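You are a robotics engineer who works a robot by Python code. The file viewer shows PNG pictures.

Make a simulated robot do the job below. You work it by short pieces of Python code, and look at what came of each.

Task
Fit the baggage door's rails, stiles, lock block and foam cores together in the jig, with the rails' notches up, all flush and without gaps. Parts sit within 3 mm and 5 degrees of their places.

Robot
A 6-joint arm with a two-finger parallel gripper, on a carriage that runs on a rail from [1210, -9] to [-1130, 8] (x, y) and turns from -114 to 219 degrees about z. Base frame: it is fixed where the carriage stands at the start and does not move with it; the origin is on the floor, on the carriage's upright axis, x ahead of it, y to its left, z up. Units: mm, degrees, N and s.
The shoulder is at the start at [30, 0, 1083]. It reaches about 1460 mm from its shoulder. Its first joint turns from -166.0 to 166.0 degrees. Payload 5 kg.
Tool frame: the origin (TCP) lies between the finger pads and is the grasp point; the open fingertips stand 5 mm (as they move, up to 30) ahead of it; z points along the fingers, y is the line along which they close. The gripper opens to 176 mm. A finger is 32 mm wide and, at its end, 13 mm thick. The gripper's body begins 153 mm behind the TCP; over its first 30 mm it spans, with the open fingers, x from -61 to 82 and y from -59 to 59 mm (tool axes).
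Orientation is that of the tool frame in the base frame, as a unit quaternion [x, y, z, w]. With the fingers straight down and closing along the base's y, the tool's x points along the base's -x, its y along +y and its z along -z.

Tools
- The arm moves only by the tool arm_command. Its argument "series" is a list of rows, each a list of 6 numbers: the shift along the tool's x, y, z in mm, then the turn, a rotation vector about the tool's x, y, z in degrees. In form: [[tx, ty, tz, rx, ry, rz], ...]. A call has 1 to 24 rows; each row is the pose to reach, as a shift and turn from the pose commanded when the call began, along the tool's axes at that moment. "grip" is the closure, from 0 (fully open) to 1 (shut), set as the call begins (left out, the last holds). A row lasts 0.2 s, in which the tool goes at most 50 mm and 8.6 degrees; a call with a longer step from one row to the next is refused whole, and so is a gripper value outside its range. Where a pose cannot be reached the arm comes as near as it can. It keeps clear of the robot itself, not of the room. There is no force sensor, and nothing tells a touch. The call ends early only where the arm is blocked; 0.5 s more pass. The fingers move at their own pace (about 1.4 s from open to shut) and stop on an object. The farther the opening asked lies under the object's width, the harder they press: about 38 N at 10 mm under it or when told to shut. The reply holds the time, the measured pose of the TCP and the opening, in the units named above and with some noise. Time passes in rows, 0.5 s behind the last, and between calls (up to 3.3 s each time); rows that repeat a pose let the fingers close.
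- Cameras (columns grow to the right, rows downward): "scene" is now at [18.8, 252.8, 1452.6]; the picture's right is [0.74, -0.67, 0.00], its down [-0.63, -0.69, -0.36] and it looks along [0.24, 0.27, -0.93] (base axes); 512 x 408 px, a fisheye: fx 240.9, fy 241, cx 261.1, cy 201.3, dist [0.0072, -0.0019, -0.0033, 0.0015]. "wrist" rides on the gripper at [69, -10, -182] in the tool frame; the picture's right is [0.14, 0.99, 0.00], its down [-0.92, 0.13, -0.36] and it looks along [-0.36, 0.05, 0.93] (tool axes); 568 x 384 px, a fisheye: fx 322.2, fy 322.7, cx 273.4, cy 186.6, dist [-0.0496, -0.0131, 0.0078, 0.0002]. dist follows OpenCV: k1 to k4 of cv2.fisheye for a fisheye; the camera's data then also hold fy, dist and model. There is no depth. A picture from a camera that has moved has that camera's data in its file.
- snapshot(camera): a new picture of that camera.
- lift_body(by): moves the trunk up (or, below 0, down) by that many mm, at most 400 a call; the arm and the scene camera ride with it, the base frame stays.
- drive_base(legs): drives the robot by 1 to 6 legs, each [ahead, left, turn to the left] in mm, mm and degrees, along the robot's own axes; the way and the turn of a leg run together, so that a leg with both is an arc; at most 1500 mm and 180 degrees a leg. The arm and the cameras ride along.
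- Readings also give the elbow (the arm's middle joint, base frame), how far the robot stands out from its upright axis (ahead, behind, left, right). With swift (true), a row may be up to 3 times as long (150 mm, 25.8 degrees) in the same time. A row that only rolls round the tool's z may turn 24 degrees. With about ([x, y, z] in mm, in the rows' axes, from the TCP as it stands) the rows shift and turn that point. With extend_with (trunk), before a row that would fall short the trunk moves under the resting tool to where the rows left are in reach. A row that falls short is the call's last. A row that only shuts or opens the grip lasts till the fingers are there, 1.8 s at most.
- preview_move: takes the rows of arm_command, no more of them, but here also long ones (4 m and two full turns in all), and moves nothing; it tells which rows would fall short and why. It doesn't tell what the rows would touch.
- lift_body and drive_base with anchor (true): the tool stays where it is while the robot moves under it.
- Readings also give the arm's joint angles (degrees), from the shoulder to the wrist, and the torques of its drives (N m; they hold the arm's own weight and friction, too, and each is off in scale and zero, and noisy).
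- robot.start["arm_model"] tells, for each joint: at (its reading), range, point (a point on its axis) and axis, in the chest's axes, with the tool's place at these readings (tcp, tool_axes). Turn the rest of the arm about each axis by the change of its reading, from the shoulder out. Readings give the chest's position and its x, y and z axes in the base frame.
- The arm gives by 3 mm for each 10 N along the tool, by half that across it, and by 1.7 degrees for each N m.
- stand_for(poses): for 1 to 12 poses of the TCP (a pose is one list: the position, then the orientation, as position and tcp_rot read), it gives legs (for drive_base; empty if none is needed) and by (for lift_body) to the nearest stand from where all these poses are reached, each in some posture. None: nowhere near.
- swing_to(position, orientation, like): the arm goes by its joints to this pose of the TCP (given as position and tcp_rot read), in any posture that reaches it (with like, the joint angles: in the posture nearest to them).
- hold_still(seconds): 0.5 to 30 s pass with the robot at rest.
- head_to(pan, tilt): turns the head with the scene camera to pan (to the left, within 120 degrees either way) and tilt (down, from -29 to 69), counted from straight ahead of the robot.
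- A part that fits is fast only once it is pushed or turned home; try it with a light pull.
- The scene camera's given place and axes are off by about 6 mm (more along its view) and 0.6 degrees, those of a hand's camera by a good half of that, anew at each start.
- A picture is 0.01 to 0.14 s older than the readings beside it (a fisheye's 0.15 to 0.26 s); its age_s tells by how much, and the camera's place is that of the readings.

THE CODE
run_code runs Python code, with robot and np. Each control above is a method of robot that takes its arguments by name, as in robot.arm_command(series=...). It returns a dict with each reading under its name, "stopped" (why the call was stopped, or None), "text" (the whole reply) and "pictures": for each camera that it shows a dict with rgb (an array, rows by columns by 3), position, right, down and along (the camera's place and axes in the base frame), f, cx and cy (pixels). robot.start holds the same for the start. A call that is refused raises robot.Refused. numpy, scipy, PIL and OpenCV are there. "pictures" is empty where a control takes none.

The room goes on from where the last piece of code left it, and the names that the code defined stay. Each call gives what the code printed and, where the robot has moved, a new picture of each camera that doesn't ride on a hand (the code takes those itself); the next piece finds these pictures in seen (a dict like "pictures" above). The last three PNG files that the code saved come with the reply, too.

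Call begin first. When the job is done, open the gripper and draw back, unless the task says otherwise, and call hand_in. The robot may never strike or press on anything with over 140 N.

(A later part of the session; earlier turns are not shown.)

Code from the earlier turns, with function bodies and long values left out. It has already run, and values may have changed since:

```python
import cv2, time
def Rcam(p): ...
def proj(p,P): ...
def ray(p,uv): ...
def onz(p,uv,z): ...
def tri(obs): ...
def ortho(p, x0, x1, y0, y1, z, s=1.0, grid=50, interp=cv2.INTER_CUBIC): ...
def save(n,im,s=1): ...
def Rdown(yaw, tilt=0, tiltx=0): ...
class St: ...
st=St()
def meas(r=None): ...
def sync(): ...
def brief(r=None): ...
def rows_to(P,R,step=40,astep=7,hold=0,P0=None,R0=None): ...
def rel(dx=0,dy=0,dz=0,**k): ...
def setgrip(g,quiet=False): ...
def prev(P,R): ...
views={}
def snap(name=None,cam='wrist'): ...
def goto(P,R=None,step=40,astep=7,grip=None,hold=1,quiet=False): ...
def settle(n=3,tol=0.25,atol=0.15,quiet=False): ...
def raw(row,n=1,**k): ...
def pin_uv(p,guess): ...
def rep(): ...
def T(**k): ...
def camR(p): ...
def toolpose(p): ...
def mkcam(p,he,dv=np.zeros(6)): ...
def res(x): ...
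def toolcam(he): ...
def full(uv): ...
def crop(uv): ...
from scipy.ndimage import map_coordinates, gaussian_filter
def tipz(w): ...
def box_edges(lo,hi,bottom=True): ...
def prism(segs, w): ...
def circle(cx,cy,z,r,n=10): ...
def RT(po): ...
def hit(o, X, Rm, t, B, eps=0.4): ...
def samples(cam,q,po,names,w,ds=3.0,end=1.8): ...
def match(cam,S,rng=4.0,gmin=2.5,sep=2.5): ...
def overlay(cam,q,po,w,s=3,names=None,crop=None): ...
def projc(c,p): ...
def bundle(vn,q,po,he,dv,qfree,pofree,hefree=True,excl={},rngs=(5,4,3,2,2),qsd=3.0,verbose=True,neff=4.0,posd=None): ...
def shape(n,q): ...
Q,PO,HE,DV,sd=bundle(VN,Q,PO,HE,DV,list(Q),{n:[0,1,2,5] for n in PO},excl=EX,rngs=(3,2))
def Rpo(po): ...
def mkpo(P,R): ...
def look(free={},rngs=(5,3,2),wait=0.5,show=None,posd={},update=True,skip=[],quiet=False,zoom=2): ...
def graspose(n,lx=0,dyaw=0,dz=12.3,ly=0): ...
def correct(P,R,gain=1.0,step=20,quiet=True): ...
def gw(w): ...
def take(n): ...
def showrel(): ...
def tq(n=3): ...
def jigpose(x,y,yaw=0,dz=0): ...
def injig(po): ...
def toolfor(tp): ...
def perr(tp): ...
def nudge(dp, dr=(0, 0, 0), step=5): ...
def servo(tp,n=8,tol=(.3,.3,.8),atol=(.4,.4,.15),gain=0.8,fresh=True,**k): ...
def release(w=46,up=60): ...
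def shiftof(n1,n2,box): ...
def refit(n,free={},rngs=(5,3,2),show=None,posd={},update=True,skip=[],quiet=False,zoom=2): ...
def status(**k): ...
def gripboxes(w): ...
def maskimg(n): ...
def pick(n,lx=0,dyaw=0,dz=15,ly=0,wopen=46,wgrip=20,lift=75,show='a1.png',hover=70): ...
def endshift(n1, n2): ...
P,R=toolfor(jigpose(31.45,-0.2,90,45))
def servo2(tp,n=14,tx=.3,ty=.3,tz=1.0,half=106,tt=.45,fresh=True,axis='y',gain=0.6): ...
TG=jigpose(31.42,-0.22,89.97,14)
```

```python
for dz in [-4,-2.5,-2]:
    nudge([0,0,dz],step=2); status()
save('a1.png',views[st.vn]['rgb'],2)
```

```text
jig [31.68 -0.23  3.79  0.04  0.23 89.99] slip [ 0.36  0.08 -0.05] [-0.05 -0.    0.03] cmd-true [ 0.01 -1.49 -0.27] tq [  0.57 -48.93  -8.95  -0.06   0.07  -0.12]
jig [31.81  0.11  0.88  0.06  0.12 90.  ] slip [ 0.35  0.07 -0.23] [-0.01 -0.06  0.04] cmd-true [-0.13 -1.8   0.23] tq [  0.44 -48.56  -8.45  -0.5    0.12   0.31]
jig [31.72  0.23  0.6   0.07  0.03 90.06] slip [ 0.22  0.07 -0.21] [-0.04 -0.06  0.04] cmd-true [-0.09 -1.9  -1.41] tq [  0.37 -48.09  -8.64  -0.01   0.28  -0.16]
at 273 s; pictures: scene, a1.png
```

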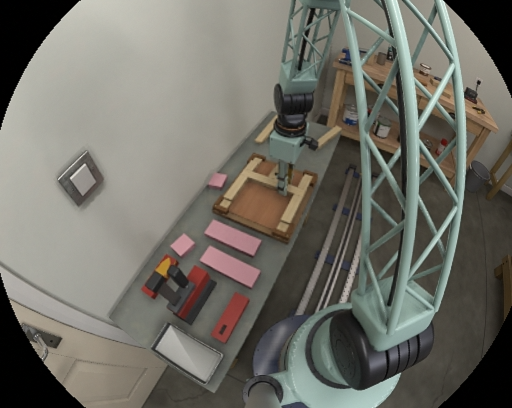

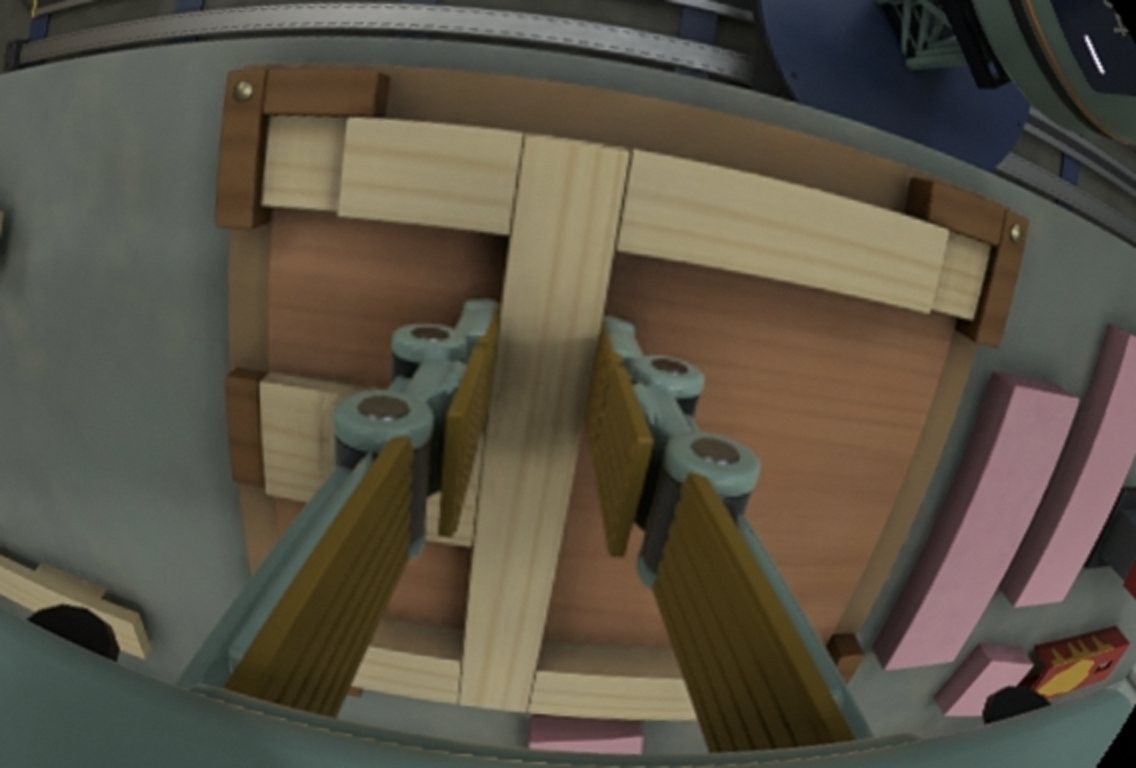

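```python
release(w=46,up=55)
look({n:[0,1,5] for n in ['s1','lb','r1','r2']},quiet=True); print([injig(PO[n]) for n in ['s1','lb','r1','r2']])
P=jigpose(-120,-30,90,13)[:3]; prev(P+[0,0,40],Rdown(89.6)); prev(P,Rdown(89.6))
goto([450,340,915],Rdown(30),quiet=True)
pick('s3',lx=-28,dz=14.5,show='a2.png')
```

```text
L102 tool [245.44 360.08 906.64] [-0.01  0.09 89.54] dv [ 0.03 -0.29 -0.61  0.09  0.01 -0.01] w 46.1
    s1 [245.89 407.06 841.98   0.     0.    89.6 ] sd [0.09 0.89 0.86 0.   0.   0.06]
in jig s1 [31.68 -0.88  1.75  0.    0.   89.99]
[array([31.65, -0.69,  1.75,  0.  ,  0.  , 89.97]), array([75.35,  0.23,  0.2 ,  0.  ,  0.  , -0.36]), array([  -0.5 , -106.42,    0.18,    0.  ,    0.  ,   -0.04]), array([ -0.61, 106.79,   0.09,   0.  ,   0.  ,  -0.06])]
every row is in reach
every row is in reach
L104 tool [613.83 311.26 902.7 ] [ -0.08   0.13 -17.79] dv [ 0.61  0.24 -0.13 -0.02  0.03  0.17] w 46.1
    s3 [639.89 302.97 819.76   0.     0.   -17.48] sd [0.42 0.32 0.   0.   0.   0.08]
L105 tool [614.06 311.87 861.8 ] [  0.07  -0.06 -17.2 ] dv [-0.28 -0.04  0.2   0.06  0.08 -0.01] w 46.1
    s3 [640.36 303.05 819.76   0.     0.   -17.4 ] sd [0.44 0.32 0.   0.   0.   0.09]
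L106 tool [612.11 310.57 833.95] [  0.02   0.02 -17.7 ] dv [ 0.21  0.26 -0.77  0.03  0.08  0.02] w 46.1
    s3 [640.17 302.71 819.76   0.     0.   -17.42] sd [0.44 0.32 0.   0.   0.   0.09]
[613.64 311.42 834.26] [0.18, -72.94, -0.9, -15.54, -0.09, 0.1, -0.02]
L107 tool [612.12 310.5  833.99] [  0.05   0.02 -17.7 ] dv [ 0.22  0.16 -0.73  0.07  0.07  0.02] w 31.8
    s3 [639.93 301.09 819.76   0.     0.   -17.66] sd [0.44 0.32 0.   0.   0.   0.09]
rel [-29.36  -0.52  14.22] [-0.05 -0.02  0.04]
jig [ 427.5  -103.42    3.85   -0.12    0.04  -17.22] slip [ 0.05 -0.02  0.21] [-0.11 -0.16 -0.  ] cmd-true [-0.69  0.06  0.96] tq [  0.62 -73.14 -16.61  -0.16   0.08  -0.02]
jig [ 426.32 -103.76   54.54    0.03   -0.01  -17.34] slip [ 0.14 -0.07  0.67] [ 0.05 -0.44 -0.01] cmd-true [0.49 0.36 0.3 ] tq [ -0.07 -70.75 -17.44  -0.18   0.03  -0.04]
at 290 s; pictures: scene, a1.png, a2.png
```

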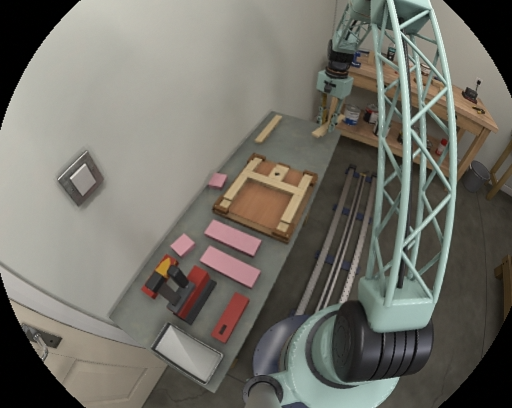

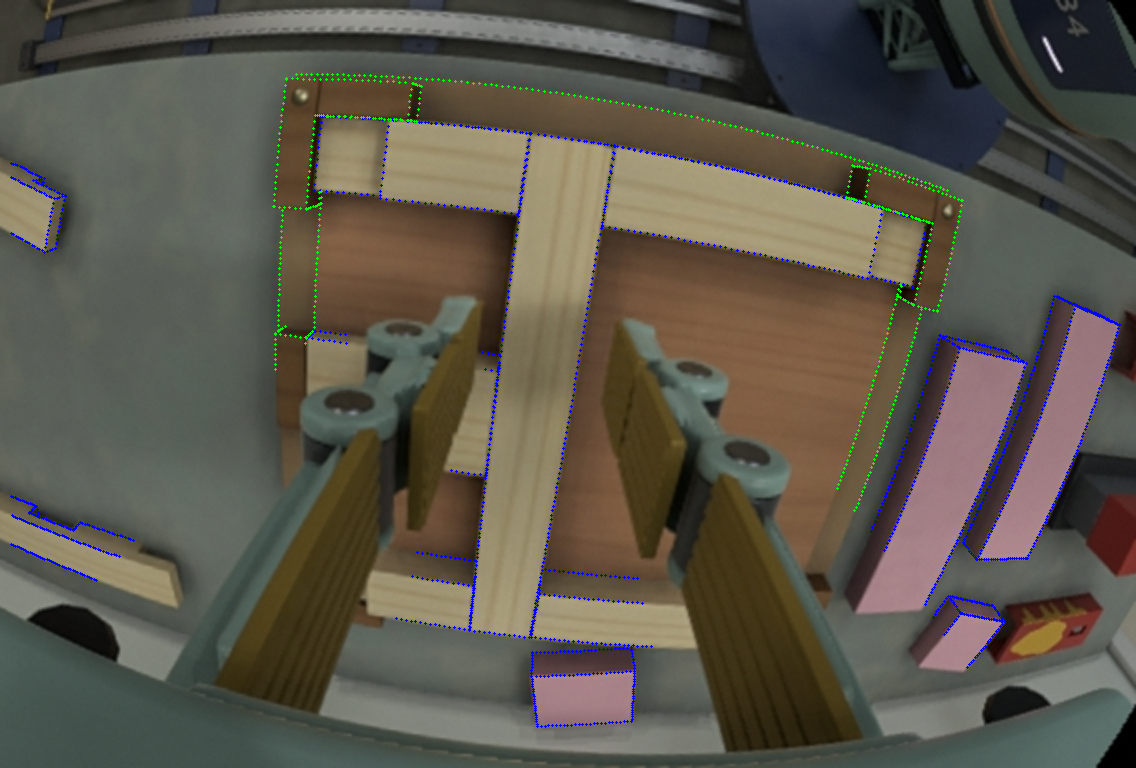

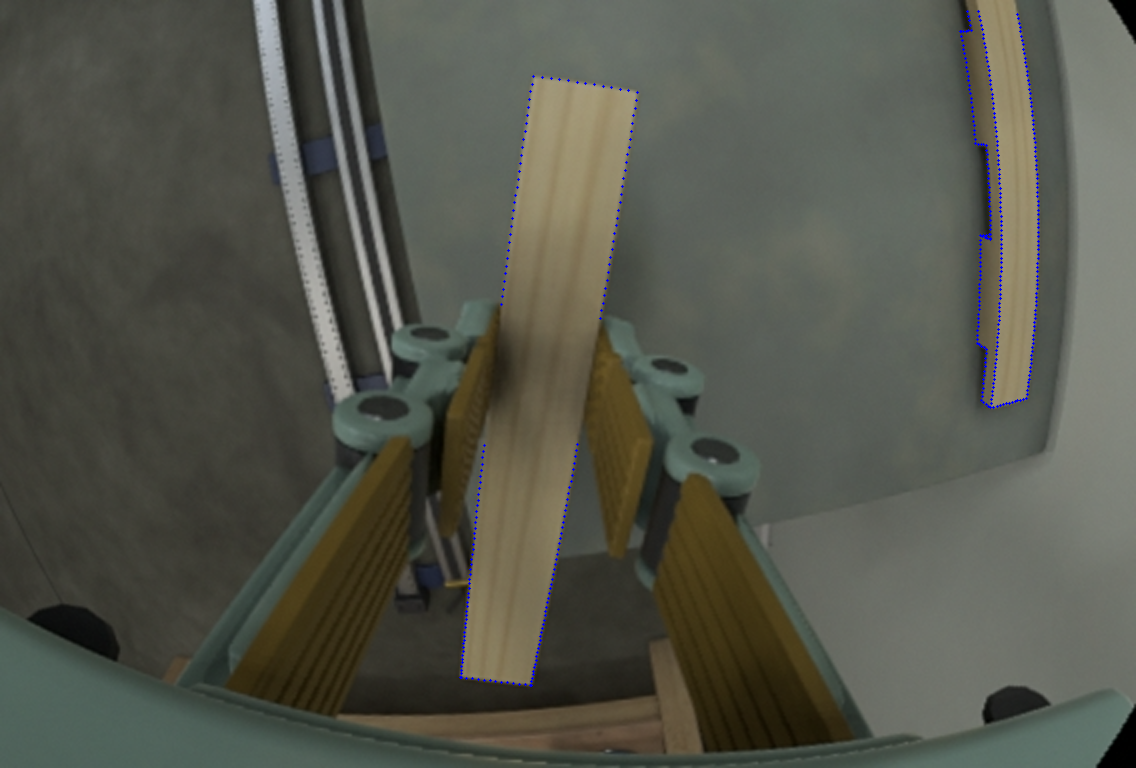

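```python
PO['s1']=jigpose(31.68,0.0,90,0.2); PO['lb']=jigpose(75.35,0.15,-0.1,0.2); PO['r1']=jigpose(-0.42,-106.55,-0.02,0.18); PO['r2']=jigpose(-0.61,106.4,-0.06,0.12)
goto([400,380,915],Rdown(40),quiet=True,step=30,astep=5)
P,R=toolfor(jigpose(-119.3,0,90,45)); goto(P,R,step=30,astep=5)
status(); print(endshift('L107',st.vn))
servo2(jigpose(-119.2,-0.1,90,18.5),fresh=False,tx=.8,ty=.6); save('a1.png',overlay(st.cam,Q,st.po,31.9,2))
nudge([0,0,-5],step=2); status()
```

```text
t 296.2 P [ 95.1 383.9 898.8] rpy [ 0.08 -0.08 89.35] err [ 0.9  4.3 -0.7] [ 0.1   0.04 -0.23] w 31.8 q [-12.9, 22.0, 0.0, 140.9, 0.4, 17.1, -38.6] stop None
jig [-118.06    3.61   44.73   -0.03   -0.1    89.57] slip [0.14 0.16 0.24] [ 0.02 -0.16  0.02] cmd-true [-1.04 -3.58  0.32] tq [  0.13 -39.77  -8.71  -0.1    0.15   0.05]
[[ 0.   0.1]
 [-0.1 -0. ]]
  err [ 1.14  3.71 26.23] [ 0.1  -0.03 -0.43] end 1.93
  err [-1.17 -1.1   0.54] [ 0.09 -0.09  0.06] end 1.28
  err [-0.24 -0.75  0.27] [ 0.11 -0.08  0.06] end 0.35
  err [-0.27 -0.73  0.31] [ 0.12 -0.09  0.06] end 0.39
  err [-0.28 -0.74  0.3 ] [ 0.11 -0.08  0.06] end 0.39
  err [0.16 0.59 1.1 ] [ 0.11 -0.08  0.06] end 0.26
  err [ 0.17  0.59 -0.14] [ 0.11 -0.09  0.06] end 0.28
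jig [-119.65    0.37   13.63   -0.09   -0.12   90.06] slip [0.1  0.14 0.02] [ 0.03 -0.01  0.01] cmd-true [ 0.49 -2.41 -0.45] tq [  0.52 -42.06  -7.15  -0.11   0.21  -0.11]
at 305 s; pictures: scene, a1.png
```

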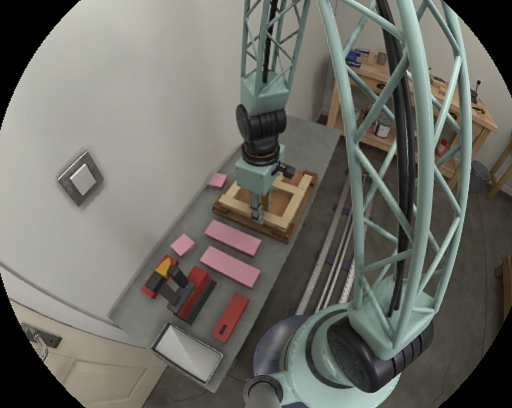

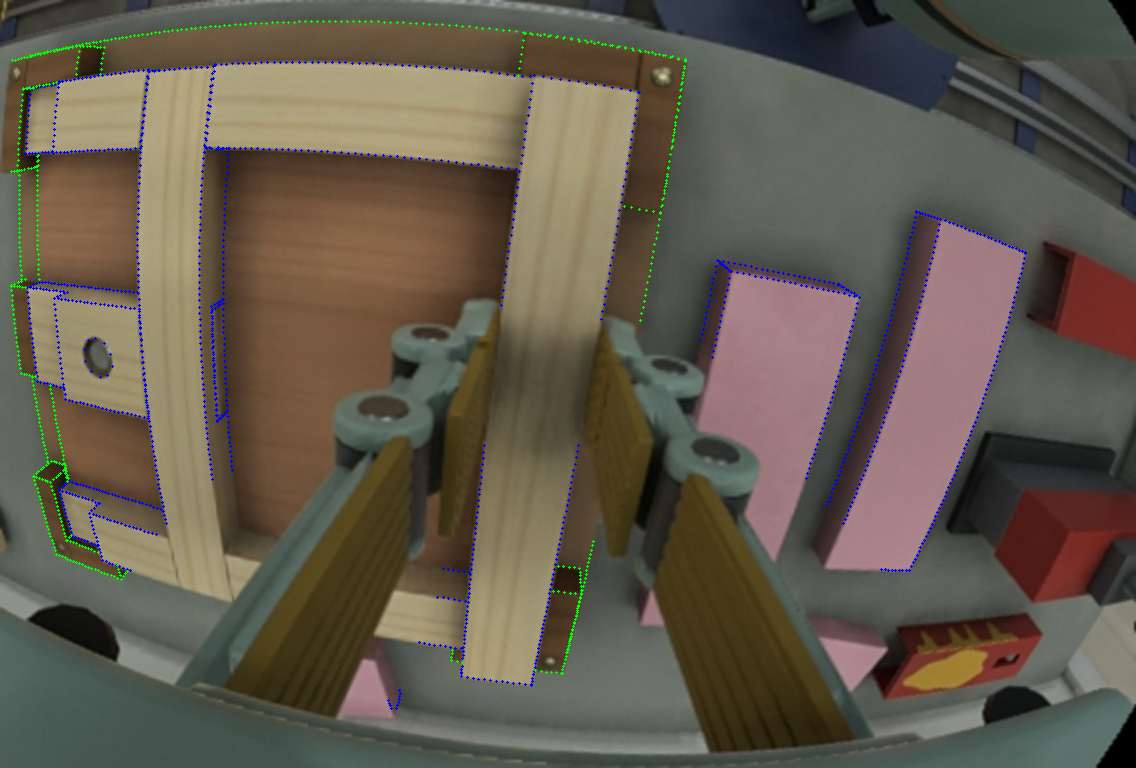

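```python
servo2(jigpose(-120.45,0,90,12.7),fresh=False,tx=.35,ty=.5)
for dz in [-2,-2,-2]:
    nudge([0,0,dz],step=2); status()
```

```text
err [0.8  0.37 0.93] [ 0.12 -0.09  0.06] end 0.9
  err [0.79 0.36 0.95] [ 0.12 -0.09  0.06] end 0.9
  err [ 0.79  0.34 -0.28] [ 0.11 -0.09  0.05] end 0.9
  err [-0.04 -0.1  -0.5 ] [ 0.14 -0.08  0.05] end 0.12
jig [-120.44   -0.11   11.     -0.07   -0.13   90.06] slip [ 0.06  0.1  -0.29] [ 0.01  0.14 -0.  ] cmd-true [-0.16 -2.57 -0.94] tq [ -0.01 -41.51  -6.76  -0.19   0.23  -0.09]
jig [-120.45   -0.1     8.76   -0.07   -0.16   90.05] slip [-0.78  0.09 -0.44] [0.04 0.07 0.  ] cmd-true [-0.14 -2.57 -0.7 ] tq [  0.33 -41.41  -6.98  -0.24   0.22   0.03]
jig [-120.4    -0.09    6.57   -0.06   -0.16   90.06] slip [-0.71  0.09 -0.36] [-0.04  0.06  0.01] cmd-true [-0.2  -2.59 -0.5 ] tq [  0.6  -41.94  -6.89  -0.2    0.18  -0.01]
at 311 s; pictures: scene
```

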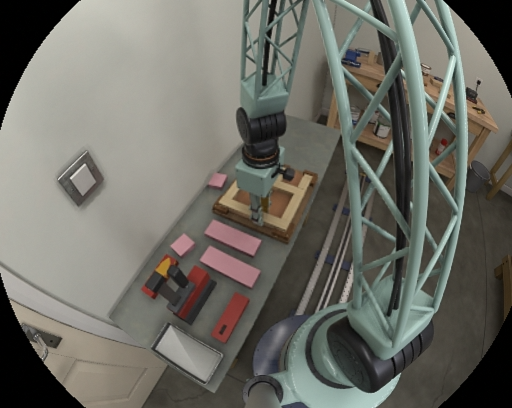

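```python
for dz in [-2.5,-2,-2.3]:
    nudge([0,0,dz],step=2); status()
save('a1.png',views[st.vn]['rgb'],2)
```

```text
jig [-120.57   -0.28    3.92   -0.13   -0.22   89.96] slip [ 0.04  0.09 -0.22] [-0.    0.08  0.  ] cmd-true [ 0.03 -2.39 -0.32] tq [ -0.65 -41.06  -5.52   0.05   0.74  -0.13]
jig [-120.41   -0.58    1.81   -0.03   -0.19   90.  ] slip [ 0.05  0.1  -0.2 ] [0.03 0.07 0.01] cmd-true [-0.16 -2.09 -0.22] tq [ -0.12 -42.77  -6.35  -0.11   0.26   0.03]
jig [-120.28   -0.55    0.57   -0.01   -0.2    90.  ] slip [ 0.06  0.08 -0.15] [0.04 0.06 0.03] cmd-true [-0.31 -2.11 -1.29] tq [  0.73 -41.55  -5.36   0.99  -0.33  -1.16]
at 314 s; pictures: scene, a1.png
```

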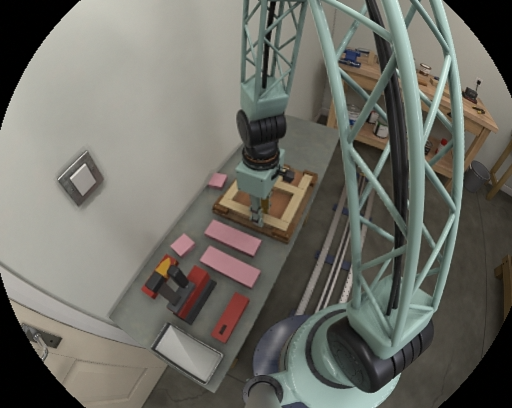

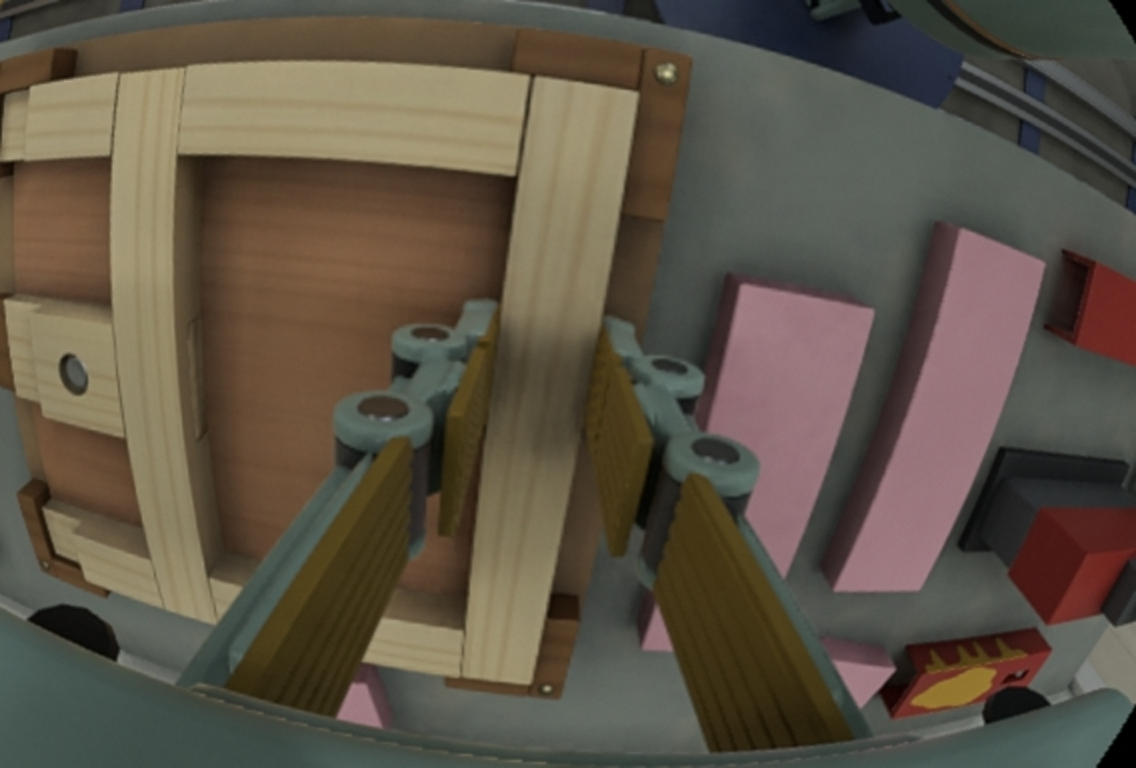

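```python
release(w=46,up=55); PO['s3']=jigpose(-120.3,-0.5,90,0.2)
goto([300,330,950],Rdown(0),quiet=True)
st.last=robot.head_to(pan=-15,tilt=30); p=snap(cam='scene')
P,R=meas(); 
def planeview(p,O,ax,ay,ra,rb,s=2,grid=20):
    A,B=np.meshgrid(np.arange(ra[0],ra[1],1/s),np.arange(rb[1],rb[0],-1/s)); uv=proj(p,O+A[...,None]*ax+B[...,None]*ay).astype(np.float32)
    im=cv2.remap(p['rgb'],uv[...,0],uv[...,1],cv2.INTER_CUBIC); ov=im.copy()
    for a in range(ra[0],ra[1],grid): cv2.line(ov,(int((a-ra[0])*s),0),(int((a-ra[0])*s),im.shape[0]),(255,0,0),1); cv2.putText(im,str(a),(int((a-ra[0])*s),12),0,.35,(255,255,0),1)
    for b in range(rb[0],rb[1],grid*2): cv2.line(ov,(0,int((rb[1]-b)*s)),(im.shape[1],int((rb[1]-b)*s)),(255,0,0),1); cv2.putText(im,str(b),(0,int((rb[1]-b)*s)),0,.35,(255,255,0),1)
    return cv2.addWeighted(ov,.3,im,.7,0)
d=P-p['position']; d[2]=0; d/=np.linalg.norm(d); print(d,p['position'])
save('a2.png',planeview(p,P,np.array([d[1],-d[0],0]),np.array([0,0,1.]),(-200,200),(-40,560)))
```

```text
L127 tool [ 93.22 379.94 910.01] [-0.02 -0.1  89.56] dv [ 0.57 -0.51  0.55  0.01  0.03  0.06] w 46.3
    s3 [ 93.78 407.97 841.63   0.     0.    89.53] sd [0.08 0.7  0.72 0.   0.   0.05]
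in jig s3 [-120.42   -0.99    1.41    0.      0.     89.92]
[0.97 0.23 0.  ] [-279.3  192.3 1506.8]
at 323 s; pictures: scene, a1.png, a2.png
```

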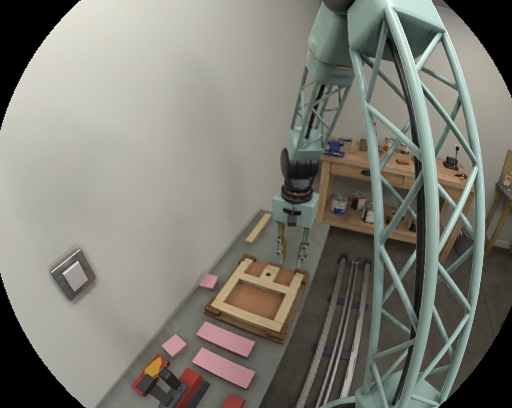

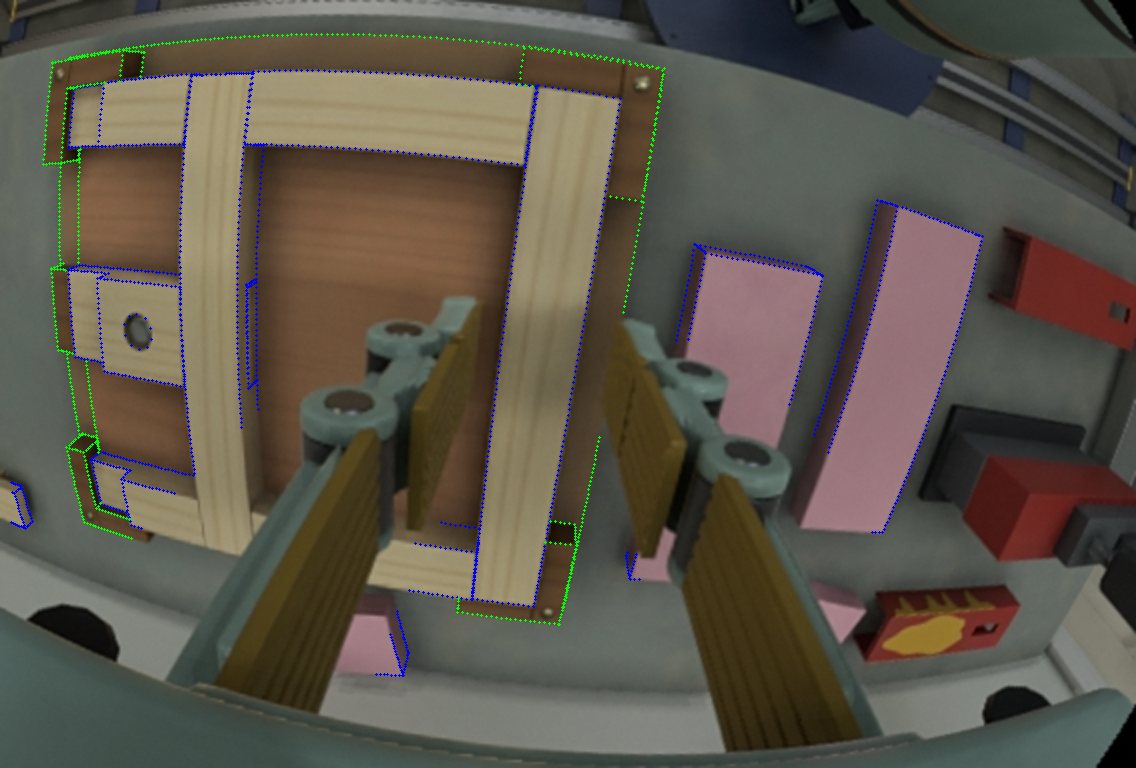

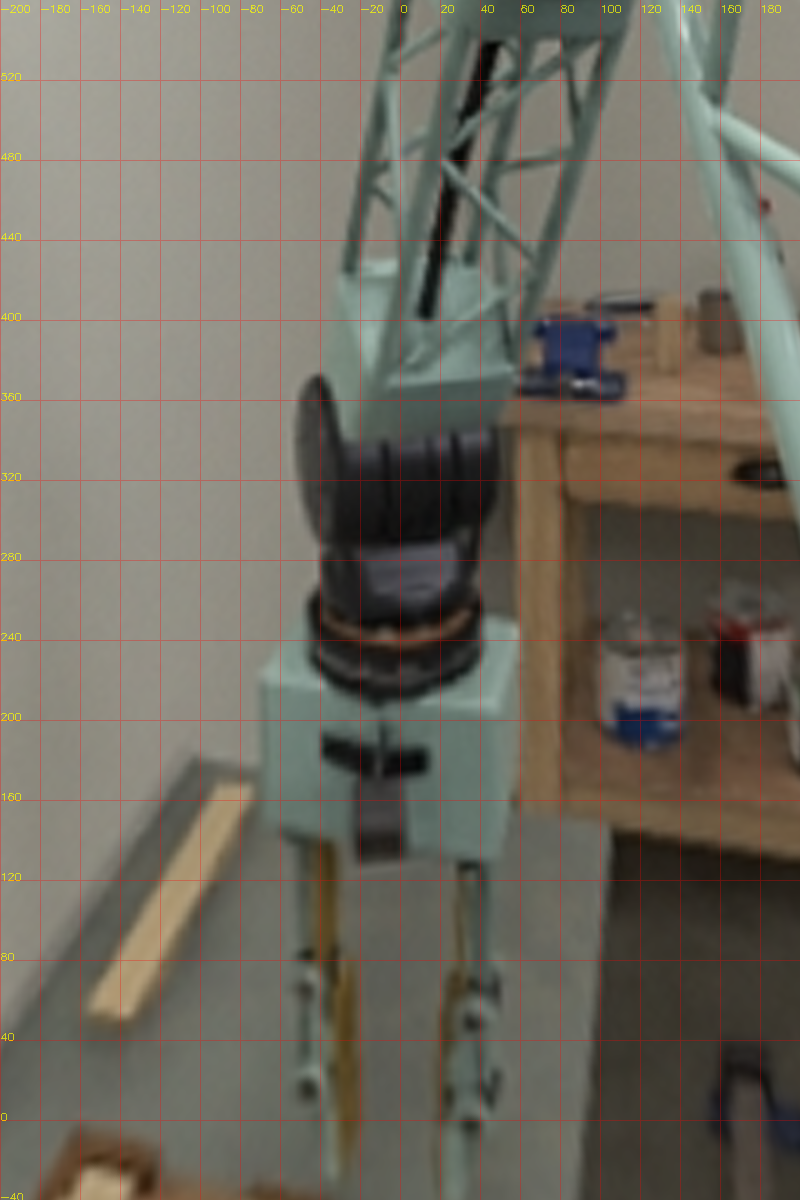

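```python
st.last=robot.head_to(pan=-12,tilt=52)
P,R=graspose('s2',-53,0,14,-1.5)
goto(P+[0,-30,70],R,grip=gw(43),quiet=True); look({'s2':[0,1,5]})
goto(P+[0,-3,70],R,step=6); print(st.last['joint torques'])
pick('s2',lx=-53,dz=14,ly=-1.0,wopen=43,show='a2.png')
```

```text
L128 tool [530.68 540.35 903.21] [-0.03  0.09 -0.34] dv [ 0.  0.  0.  0.  0. -0.] w 43.2
    s2 [582.54 570.64 819.75   0.     0.    -0.1 ] sd [1.19 0.77 0.   0.   0.   0.16]
t 327.7 P [529.9 567.4 903.5] rpy [-0.11  0.11 -0.23] err [-0.1  0.4 -0.2] [-0.11  0.11 -0.08] w 43.2 q [1.2, 47.7, 0.0, 79.6, -0.1, 52.8, 37.3] stop None
[1.11, -75.48, -0.62, -18.04, -0.13, 0.1, -0.04]
L129 tool [531.3  571.11 902.93] [-0.01  0.02 -0.31] dv [-0.   -0.01 -0.53  0.01  0.03  0.  ] w 43.2
    s2 [582.98 571.68 819.75   0.     0.    -0.07] sd [1.07 0.75 0.   0.   0.   0.15]
L130 tool [531.15 569.98 860.17] [ 0.03  0.09 -0.32] dv [-0.   -0.   -0.5   0.01  0.02  0.  ] w 43.2
    s2 [583.07 571.71 819.75   0.     0.    -0.08] sd [1.04 0.72 0.   0.   0.   0.15]
L131 tool [529.22 571.25 833.68] [0.03 0.08 0.08] dv [ 0.   -0.   -0.18  0.    0.04  0.  ] w 43.2
    s2 [582.63 571.99 819.75   0.     0.    -0.18] sd [1.03 0.71 0.   0.   0.   0.15]
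[530.07 570.78 833.75] [0.42, -77.34, -0.52, -16.76, -0.17, 0.1, 0.0]
L132 tool [529.22 571.26 833.75] [0.03 0.07 0.08] dv [-0.    0.   -0.11  0.    0.03 -0.  ] w 32.1
    s2 [582.84 571.04 819.75   0.     0.     0.3 ] sd [1.04 0.71 0.   0.   0.   0.15]
rel [-53.64  -0.3   13.94] [-0.03 -0.07  0.22]
jig [366.85 163.83   6.08  -0.04   0.08   0.69] slip [ 0.19 -0.05  0.16] [ 0.02 -0.2   0.03] cmd-true [-1.41  0.43 -1.23] tq [  0.4  -77.51 -17.72  -0.24   0.15   0.  ]
jig [367.8  165.04  55.78  -0.07   0.07   0.7 ] slip [ 0.28 -0.09  0.57] [ 0.02 -0.42  0.03] cmd-true [-2.37 -0.78 -0.92] tq [  0.62 -75.88 -18.41  -0.17   0.2   -0.03]
at 338 s; pictures: scene, a2.png
```

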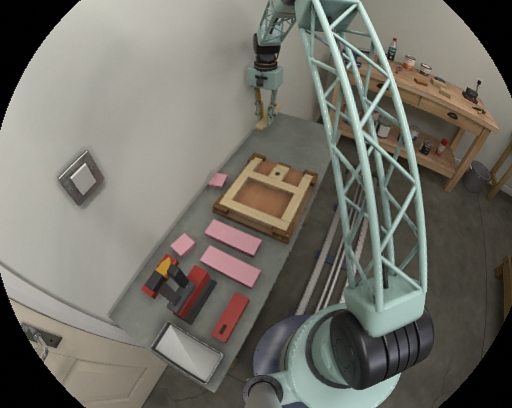

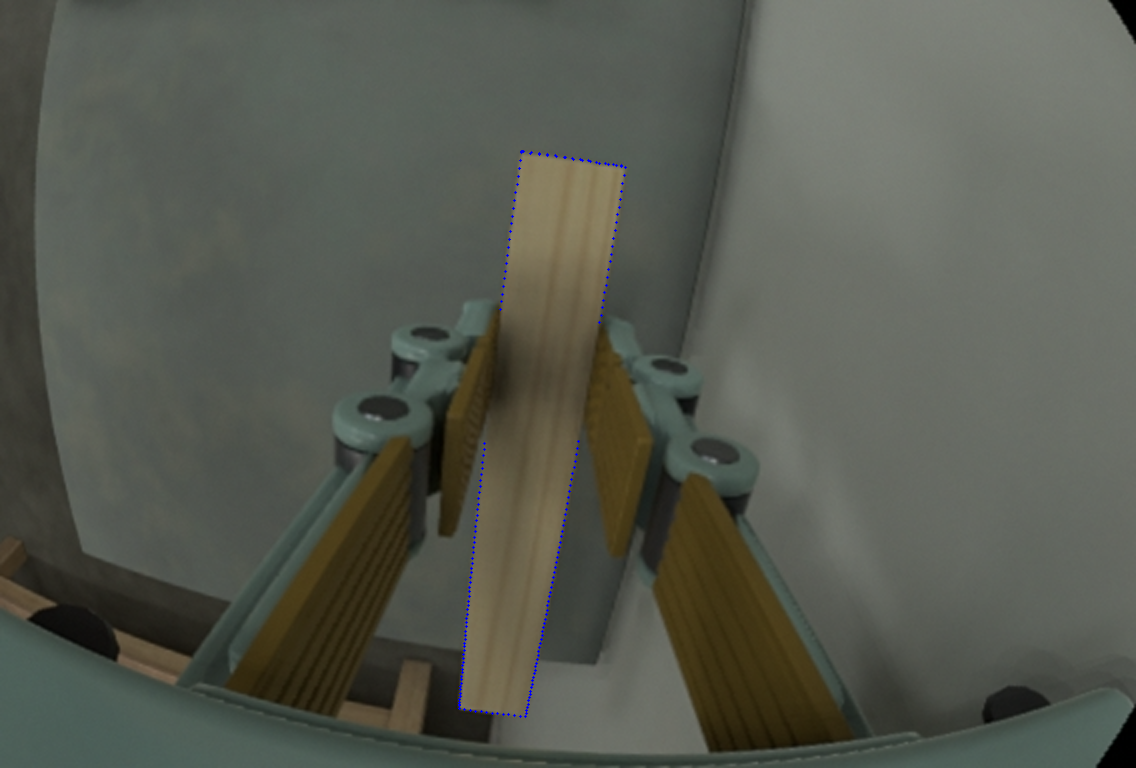

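```python
goto([500,420,915],quiet=True,step=25)
P,R=toolfor(jigpose(175,0,90,50)); goto([420,370,912],Rdown(45),step=30,astep=5,quiet=True); goto(P,R,step=30,astep=5,quiet=True)
look({'lb':[0,1,5]},show='a1.png'); print(injig(PO['lb'])); va=st.vn
P,R=toolfor(jigpose(119.6,0,90,45)); goto(P,R,step=20,quiet=True)
status(); print(endshift('L132',st.vn))
e=injig(PO['lb']); yt=e[1]+np.radians(e[5])*44; print('tongue y',yt)
servo2(jigpose(119.3,0.0,90,18.5),fresh=False,tx=.8,ty=.6); save('a2.png',overlay(st.cam,Q,st.po,31.9,2))
nudge([0,0,-5],step=2); status()
```

```text
L135 tool [388.1  353.21 903.46] [ 0.15  0.17 88.88] dv [-0.05 -0.33 -0.39 -0.34 -0.02  0.31] w 32.1
    lb [289.69 408.89 840.43   0.     0.     3.34] sd [1.28 1.15 0.   0.   0.   3.22]
    s2 [389.17 407.26 888.52  -0.22  -0.06  89.05] sd [0.11 1.09 0.51 0.39 0.31 0.04]
[75.47  1.24  0.2   0.    0.    3.72]
jig [120.53  -0.19  44.35   0.09  -0.12  89.64] slip [0.62 0.08 0.16] [ 0.   -0.05  0.05] cmd-true [-0.61  0.22  0.76] tq [  0.21 -52.33 -12.74  -0.2    0.15  -0.03]
[[ 0.  -0. ]
 [-0.2 -0.8]]
tongue y 4.104847027252443
  err [ 1.23 -0.19 25.85] [ 0.12  0.09 -0.36] end 1.91
  err [-0.16  0.37 -0.95] [ 0.14  0.09 -0.34] end 0.79
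jig [119.13   1.36  12.64   0.11  -0.15  89.64] slip [-0.19  0.04  0.07] [0.02 0.04 0.05] cmd-true [-0.23 -1.14  1.64] tq [  0.64 -54.12 -11.44  -0.17   0.22   0.01]
at 349 s; pictures: scene, a1.png, a2.png
```

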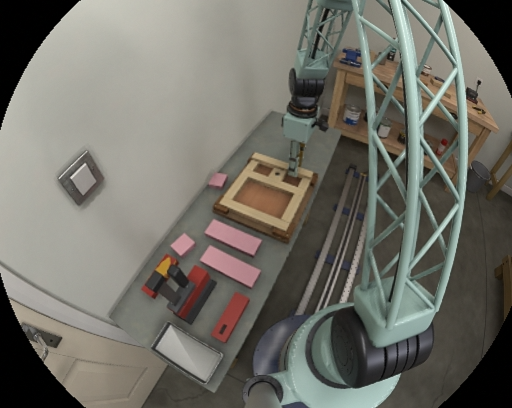

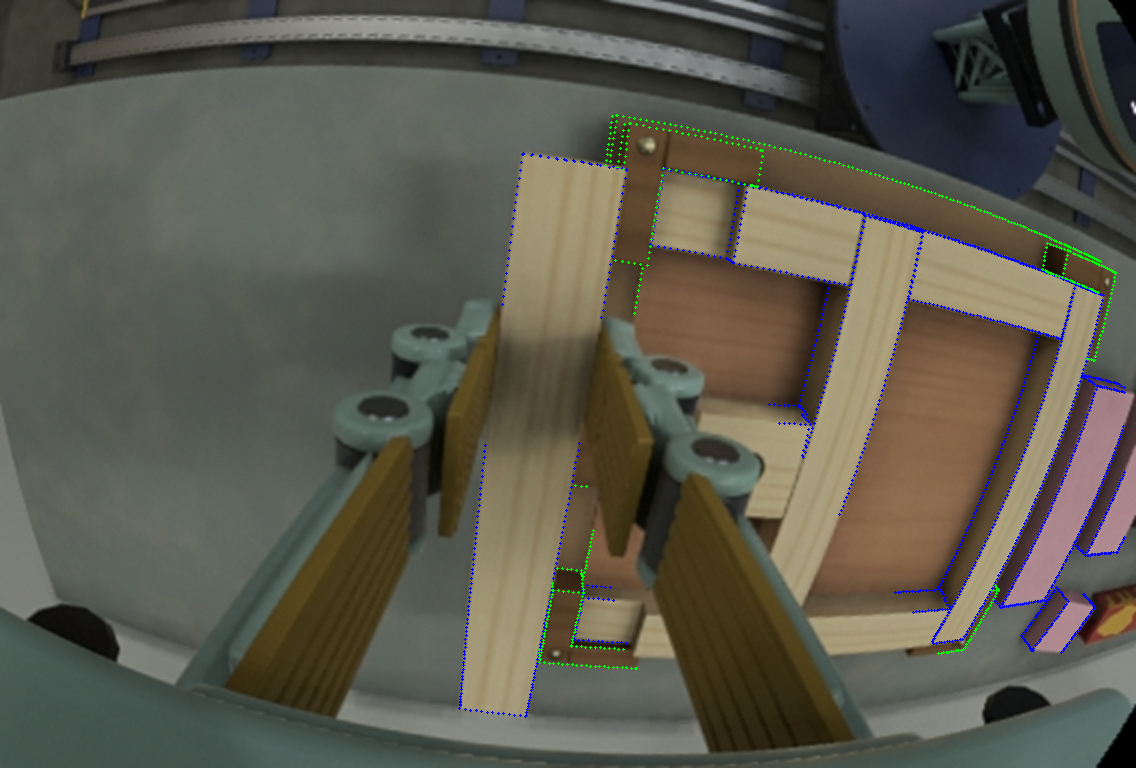

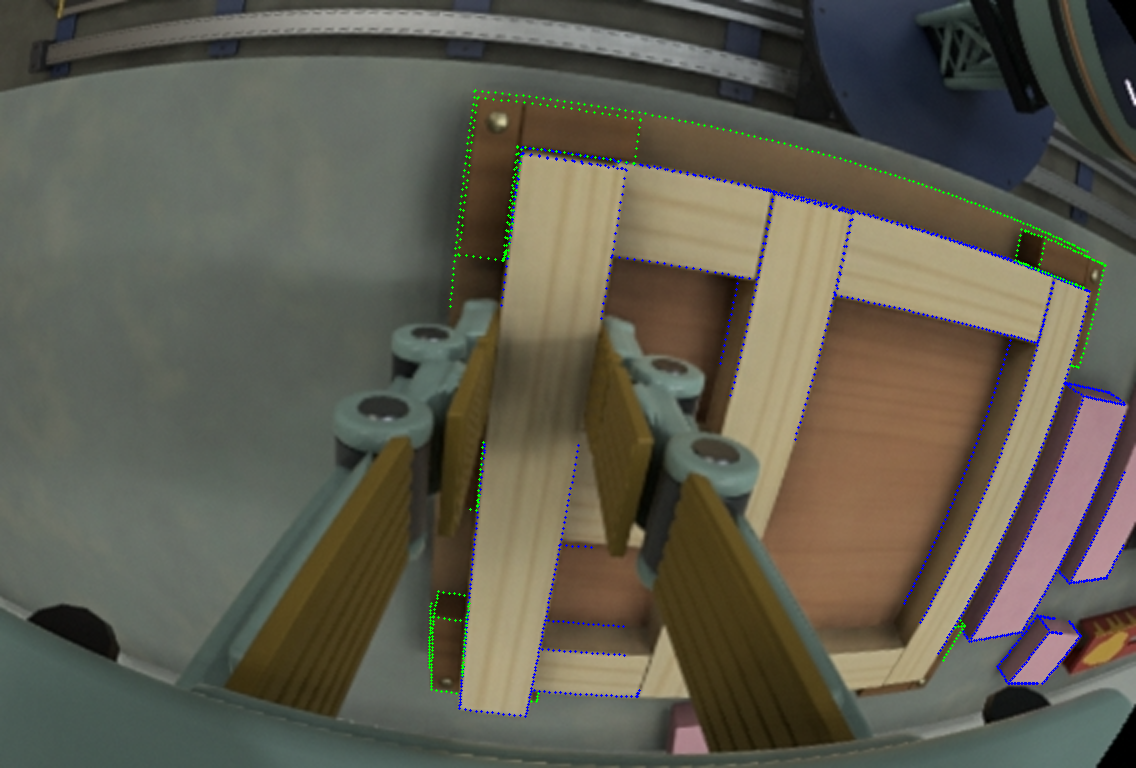

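```python
PO['lb']=jigpose(75.35,0.15,-0.1,0.2)
q,po,he,dv,sd=bundle(['L127','L103'],Q,{k:v for k,v in PO.items() if k not in['s2','s3']},HE,DV,[],{'lb':[0,1,5]},hefree=False,rngs=(3,2))
e=injig(po['lb']); yt=e[1]+np.radians(e[5])*44; print(e,yt,[sd['p','lb',a] for a in(0,1,5)])
PO['lb']=po['lb']
status()
servo2(jigpose(119.6,np.clip(yt,-.4,.4),90,12.8),fresh=False,tx=.5,ty=.3,tz=1.1)
for dz in [-2,-2,-2]:
    nudge([0,0,dz],step=2); status()
```

```text
rng 3 N 2277 med 0.138
rng 2 N 2229 med 0.135
[75.5   0.17  0.2   0.    0.   -0.32] -0.0752524339345084 [np.float64(0.1858128128306662), np.float64(0.09559506827756933), np.float64(0.1605643732066036)]
jig [119.15   1.36  12.73   0.1   -0.14  89.64] slip [-0.14  0.04  0.06] [0.01 0.04 0.05] cmd-true [-0.25 -1.14  1.55] tq [  0.48 -54.08 -11.89  -0.16   0.23  -0.05]
  err [-0.45  1.44 -0.07] [ 0.14  0.1  -0.35] end 1.1
  err [-0.37  0.49  0.79] [0.09 0.08 0.11] end 0.58
  err [-0.37  0.51  0.78] [0.1  0.08 0.12] end 0.59
  err [ 0.01 -0.39 -0.48] [0.11 0.08 0.15] end 0.28
  err [ 0.01 -0.39 -0.47] [0.11 0.09 0.15] end 0.28
  err [-0.4   0.48  0.29] [0.09 0.09 0.15] end 0.67
  err [ 0.05 -0.42  0.09] [0.08 0.09 0.15] end 0.33
  err [ 0.51  0.93 -0.15] [0.1  0.09 0.15] end 0.79
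  err [-0.32 -0.7  -0.42] [0.09 0.08 0.15] end 0.59
  err [-0.31 -0.71 -0.43] [0.09 0.08 0.14] end 0.58
  err [-0.76  0.2  -0.71] [0.09 0.09 0.14] end 1.02
  err [0.09 0.6  0.02] [0.09 0.1  0.15] end 0.37
  err [0.11 0.61 0.05] [0.09 0.09 0.15] end 0.39
  err [ 0.55 -0.31 -0.2 ] [0.1  0.1  0.15] end 0.82
  err [ 0.56 -0.31 -0.2 ] [0.1  0.1  0.15] end 0.84
jig [120.24  -0.37  10.98   0.08  -0.09  90.15] slip [ 0.32 -0.03 -0.28] [0.01 0.03 0.11] cmd-true [-0.42 -0.81  0.75] tq [  0.96 -54.48 -11.35  -0.17   0.21   0.06]
jig [119.77  -0.12   9.55   0.07  -0.09  90.15] slip [ 0.13 -0.03  0.04] [ 0.01 -0.05  0.11] cmd-true [ 0.05 -1.07  0.16] tq [  0.39 -54.46 -10.96  -0.06   0.05   0.04]
jig [119.74  -0.17   6.85   0.08  -0.11  90.15] slip [-0.33  0.   -0.23] [ 0.05 -0.01  0.12] cmd-true [ 0.09 -1.01  0.89] tq [  0.23 -54.38 -11.01  -0.11   0.2   -0.08]
at 368 s; pictures: scene
```

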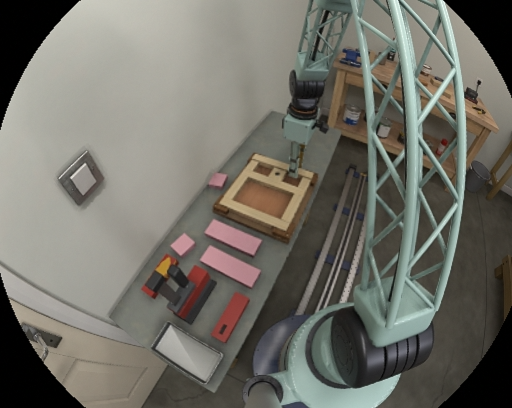

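```python
for dz in [-3,-2,-2.6]:
    nudge([0,0,dz],step=2); status()
save('a1.png',views[st.vn]['rgb'],2)
```

```text
jig [119.74  -0.21   4.21   0.09  -0.08  90.15] slip [ 0.3  -0.01 -0.22] [-0.02  0.03  0.12] cmd-true [ 0.08 -0.98  0.5 ] tq [  0.91 -54.36 -11.31  -0.09   0.18  -0.07]
jig [119.83  -0.21   1.69   0.07  -0.1   90.14] slip [ 0.15 -0.   -0.13] [ 0.03 -0.01  0.12] cmd-true [-0.   -0.98  1.04] tq [  0.3  -54.59 -10.49  -0.13   0.21   0.04]
jig [120.16  -0.72   0.48   0.02  -0.13  90.16] slip [ 0.23 -0.02 -0.28] [ 0.03 -0.01  0.12] cmd-true [-0.34 -0.46 -0.33] tq [  1.2  -51.47 -10.11  -0.3    0.11  -0.01]
at 371 s; pictures: scene, a1.png
```

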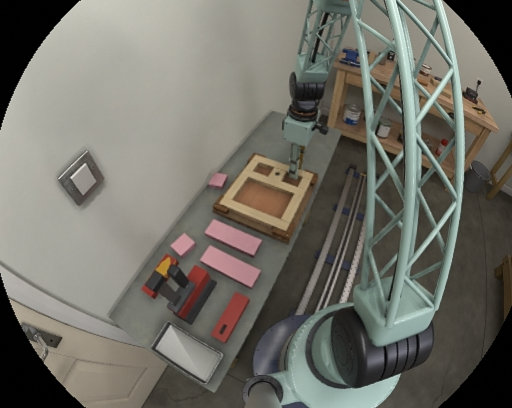

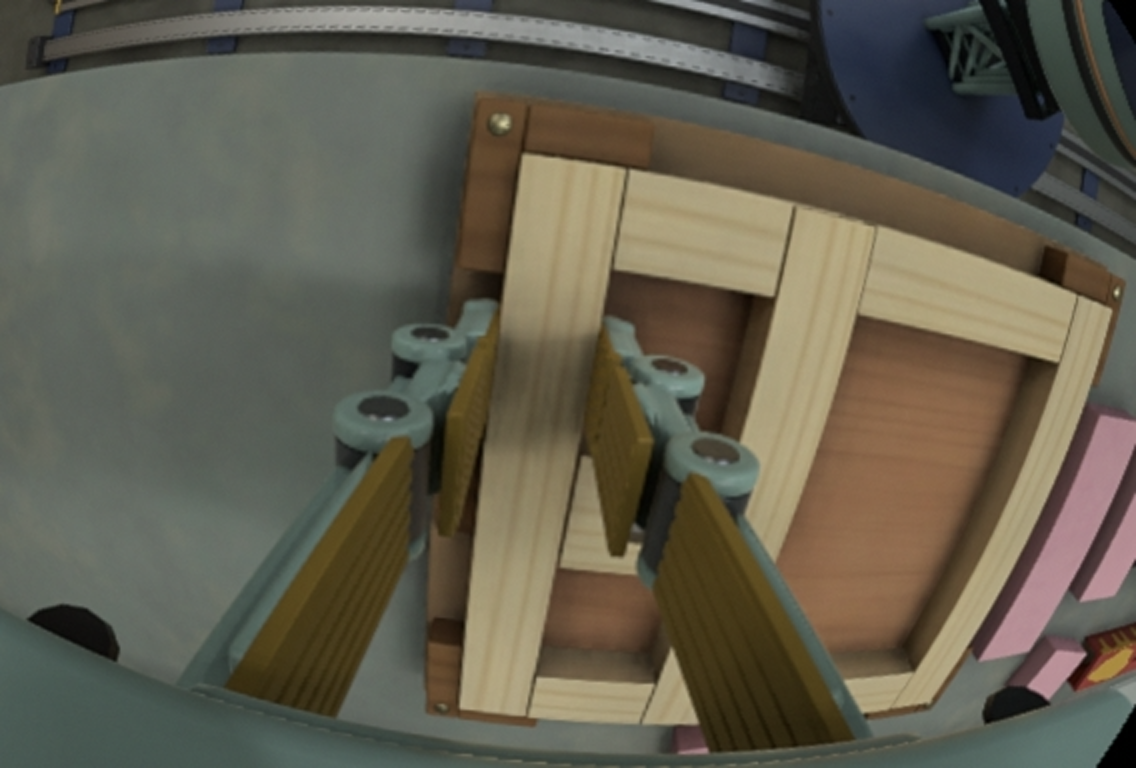

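```python
release(w=46,up=55); PO['s2']=jigpose(120.1,-0.5,90.1,0.2)
V3=[]
for P,yw in [([290,420,930],90),([150,420,930],90),([200,408,930],0),([250,408,930],180)]:
    if yw==180: goto([230,400,930],Rdown(90),quiet=True)
    goto(P,Rdown(yw),grip=0.2,quiet=True)
    look(quiet=True); V3.append(st.vn); print(st.vn,st.TP,DV[st.vn])
fr={n:[0,1,5] for n in ['r1','r2','lb','s1','s2','s3']}
q,po,he,dv,sd=bundle(V3,Q,PO,HE,DV,[],fr,hefree=False,rngs=(3,2))
for n in fr: print(n,injig(po[n]),[round(sd['p',n,a],2) for a in(0,1,5)])
save('a2.png',views[V3[-1]]['rgb'],2)
```

```text
L160 tool [333.56 354.09 908.67] [ 0.06 -0.04 89.55] dv [ 0.48 -1.04  0.27 -0.05 -0.13  0.02] w 46.2
    s2 [334.44 405.8  841.8    0.     0.    89.65] sd [0.11 1.05 1.01 0.   0.   0.07]
in jig s2 [120.24  -1.54   1.58   0.     0.    90.04]
L161 [289.27 421.1  928.31] [ 0.6  -0.05 -0.97 -0.03 -0.06  0.  ]
L162 [147.89 422.38 930.05] [ 1.11 -0.47  0.05 -0.05 -0.06 -0.01]
L163 [200.6  410.02 930.37] [-0.04  0.36  0.32  0.    0.01 -0.02]
L164 [251.31 409.13 929.59] [ 0.42 -0.8  -0.27 -0.09 -0.13  0.04]
rng 3 N 4695 med 0.135
rng 2 N 4635 med 0.132
r1 [  -1.66 -106.59    0.18    0.      0.     -0.03] [np.float64(0.42), np.float64(0.07), np.float64(0.04)]
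r2 [ -1.9  106.43   0.12   0.     0.    -0.12] [np.float64(0.39), np.float64(0.06), np.float64(0.04)]
lb [75.16  0.1   0.2   0.    0.   -0.14] [np.float64(0.14), np.float64(0.08), np.float64(0.2)]
s1 [31.53  0.18  0.2   0.    0.   90.15] [np.float64(0.06), np.float64(0.15), np.float64(0.03)]
s2 [120.24  -0.46   0.2    0.     0.    90.05] [np.float64(0.06), np.float64(0.12), np.float64(0.04)]
s3 [-120.5    -0.52    0.2     0.      0.     89.95] [np.float64(0.05), np.float64(0.1), np.float64(0.03)]
at 389 s; pictures: scene, a1.png, a2.png
```

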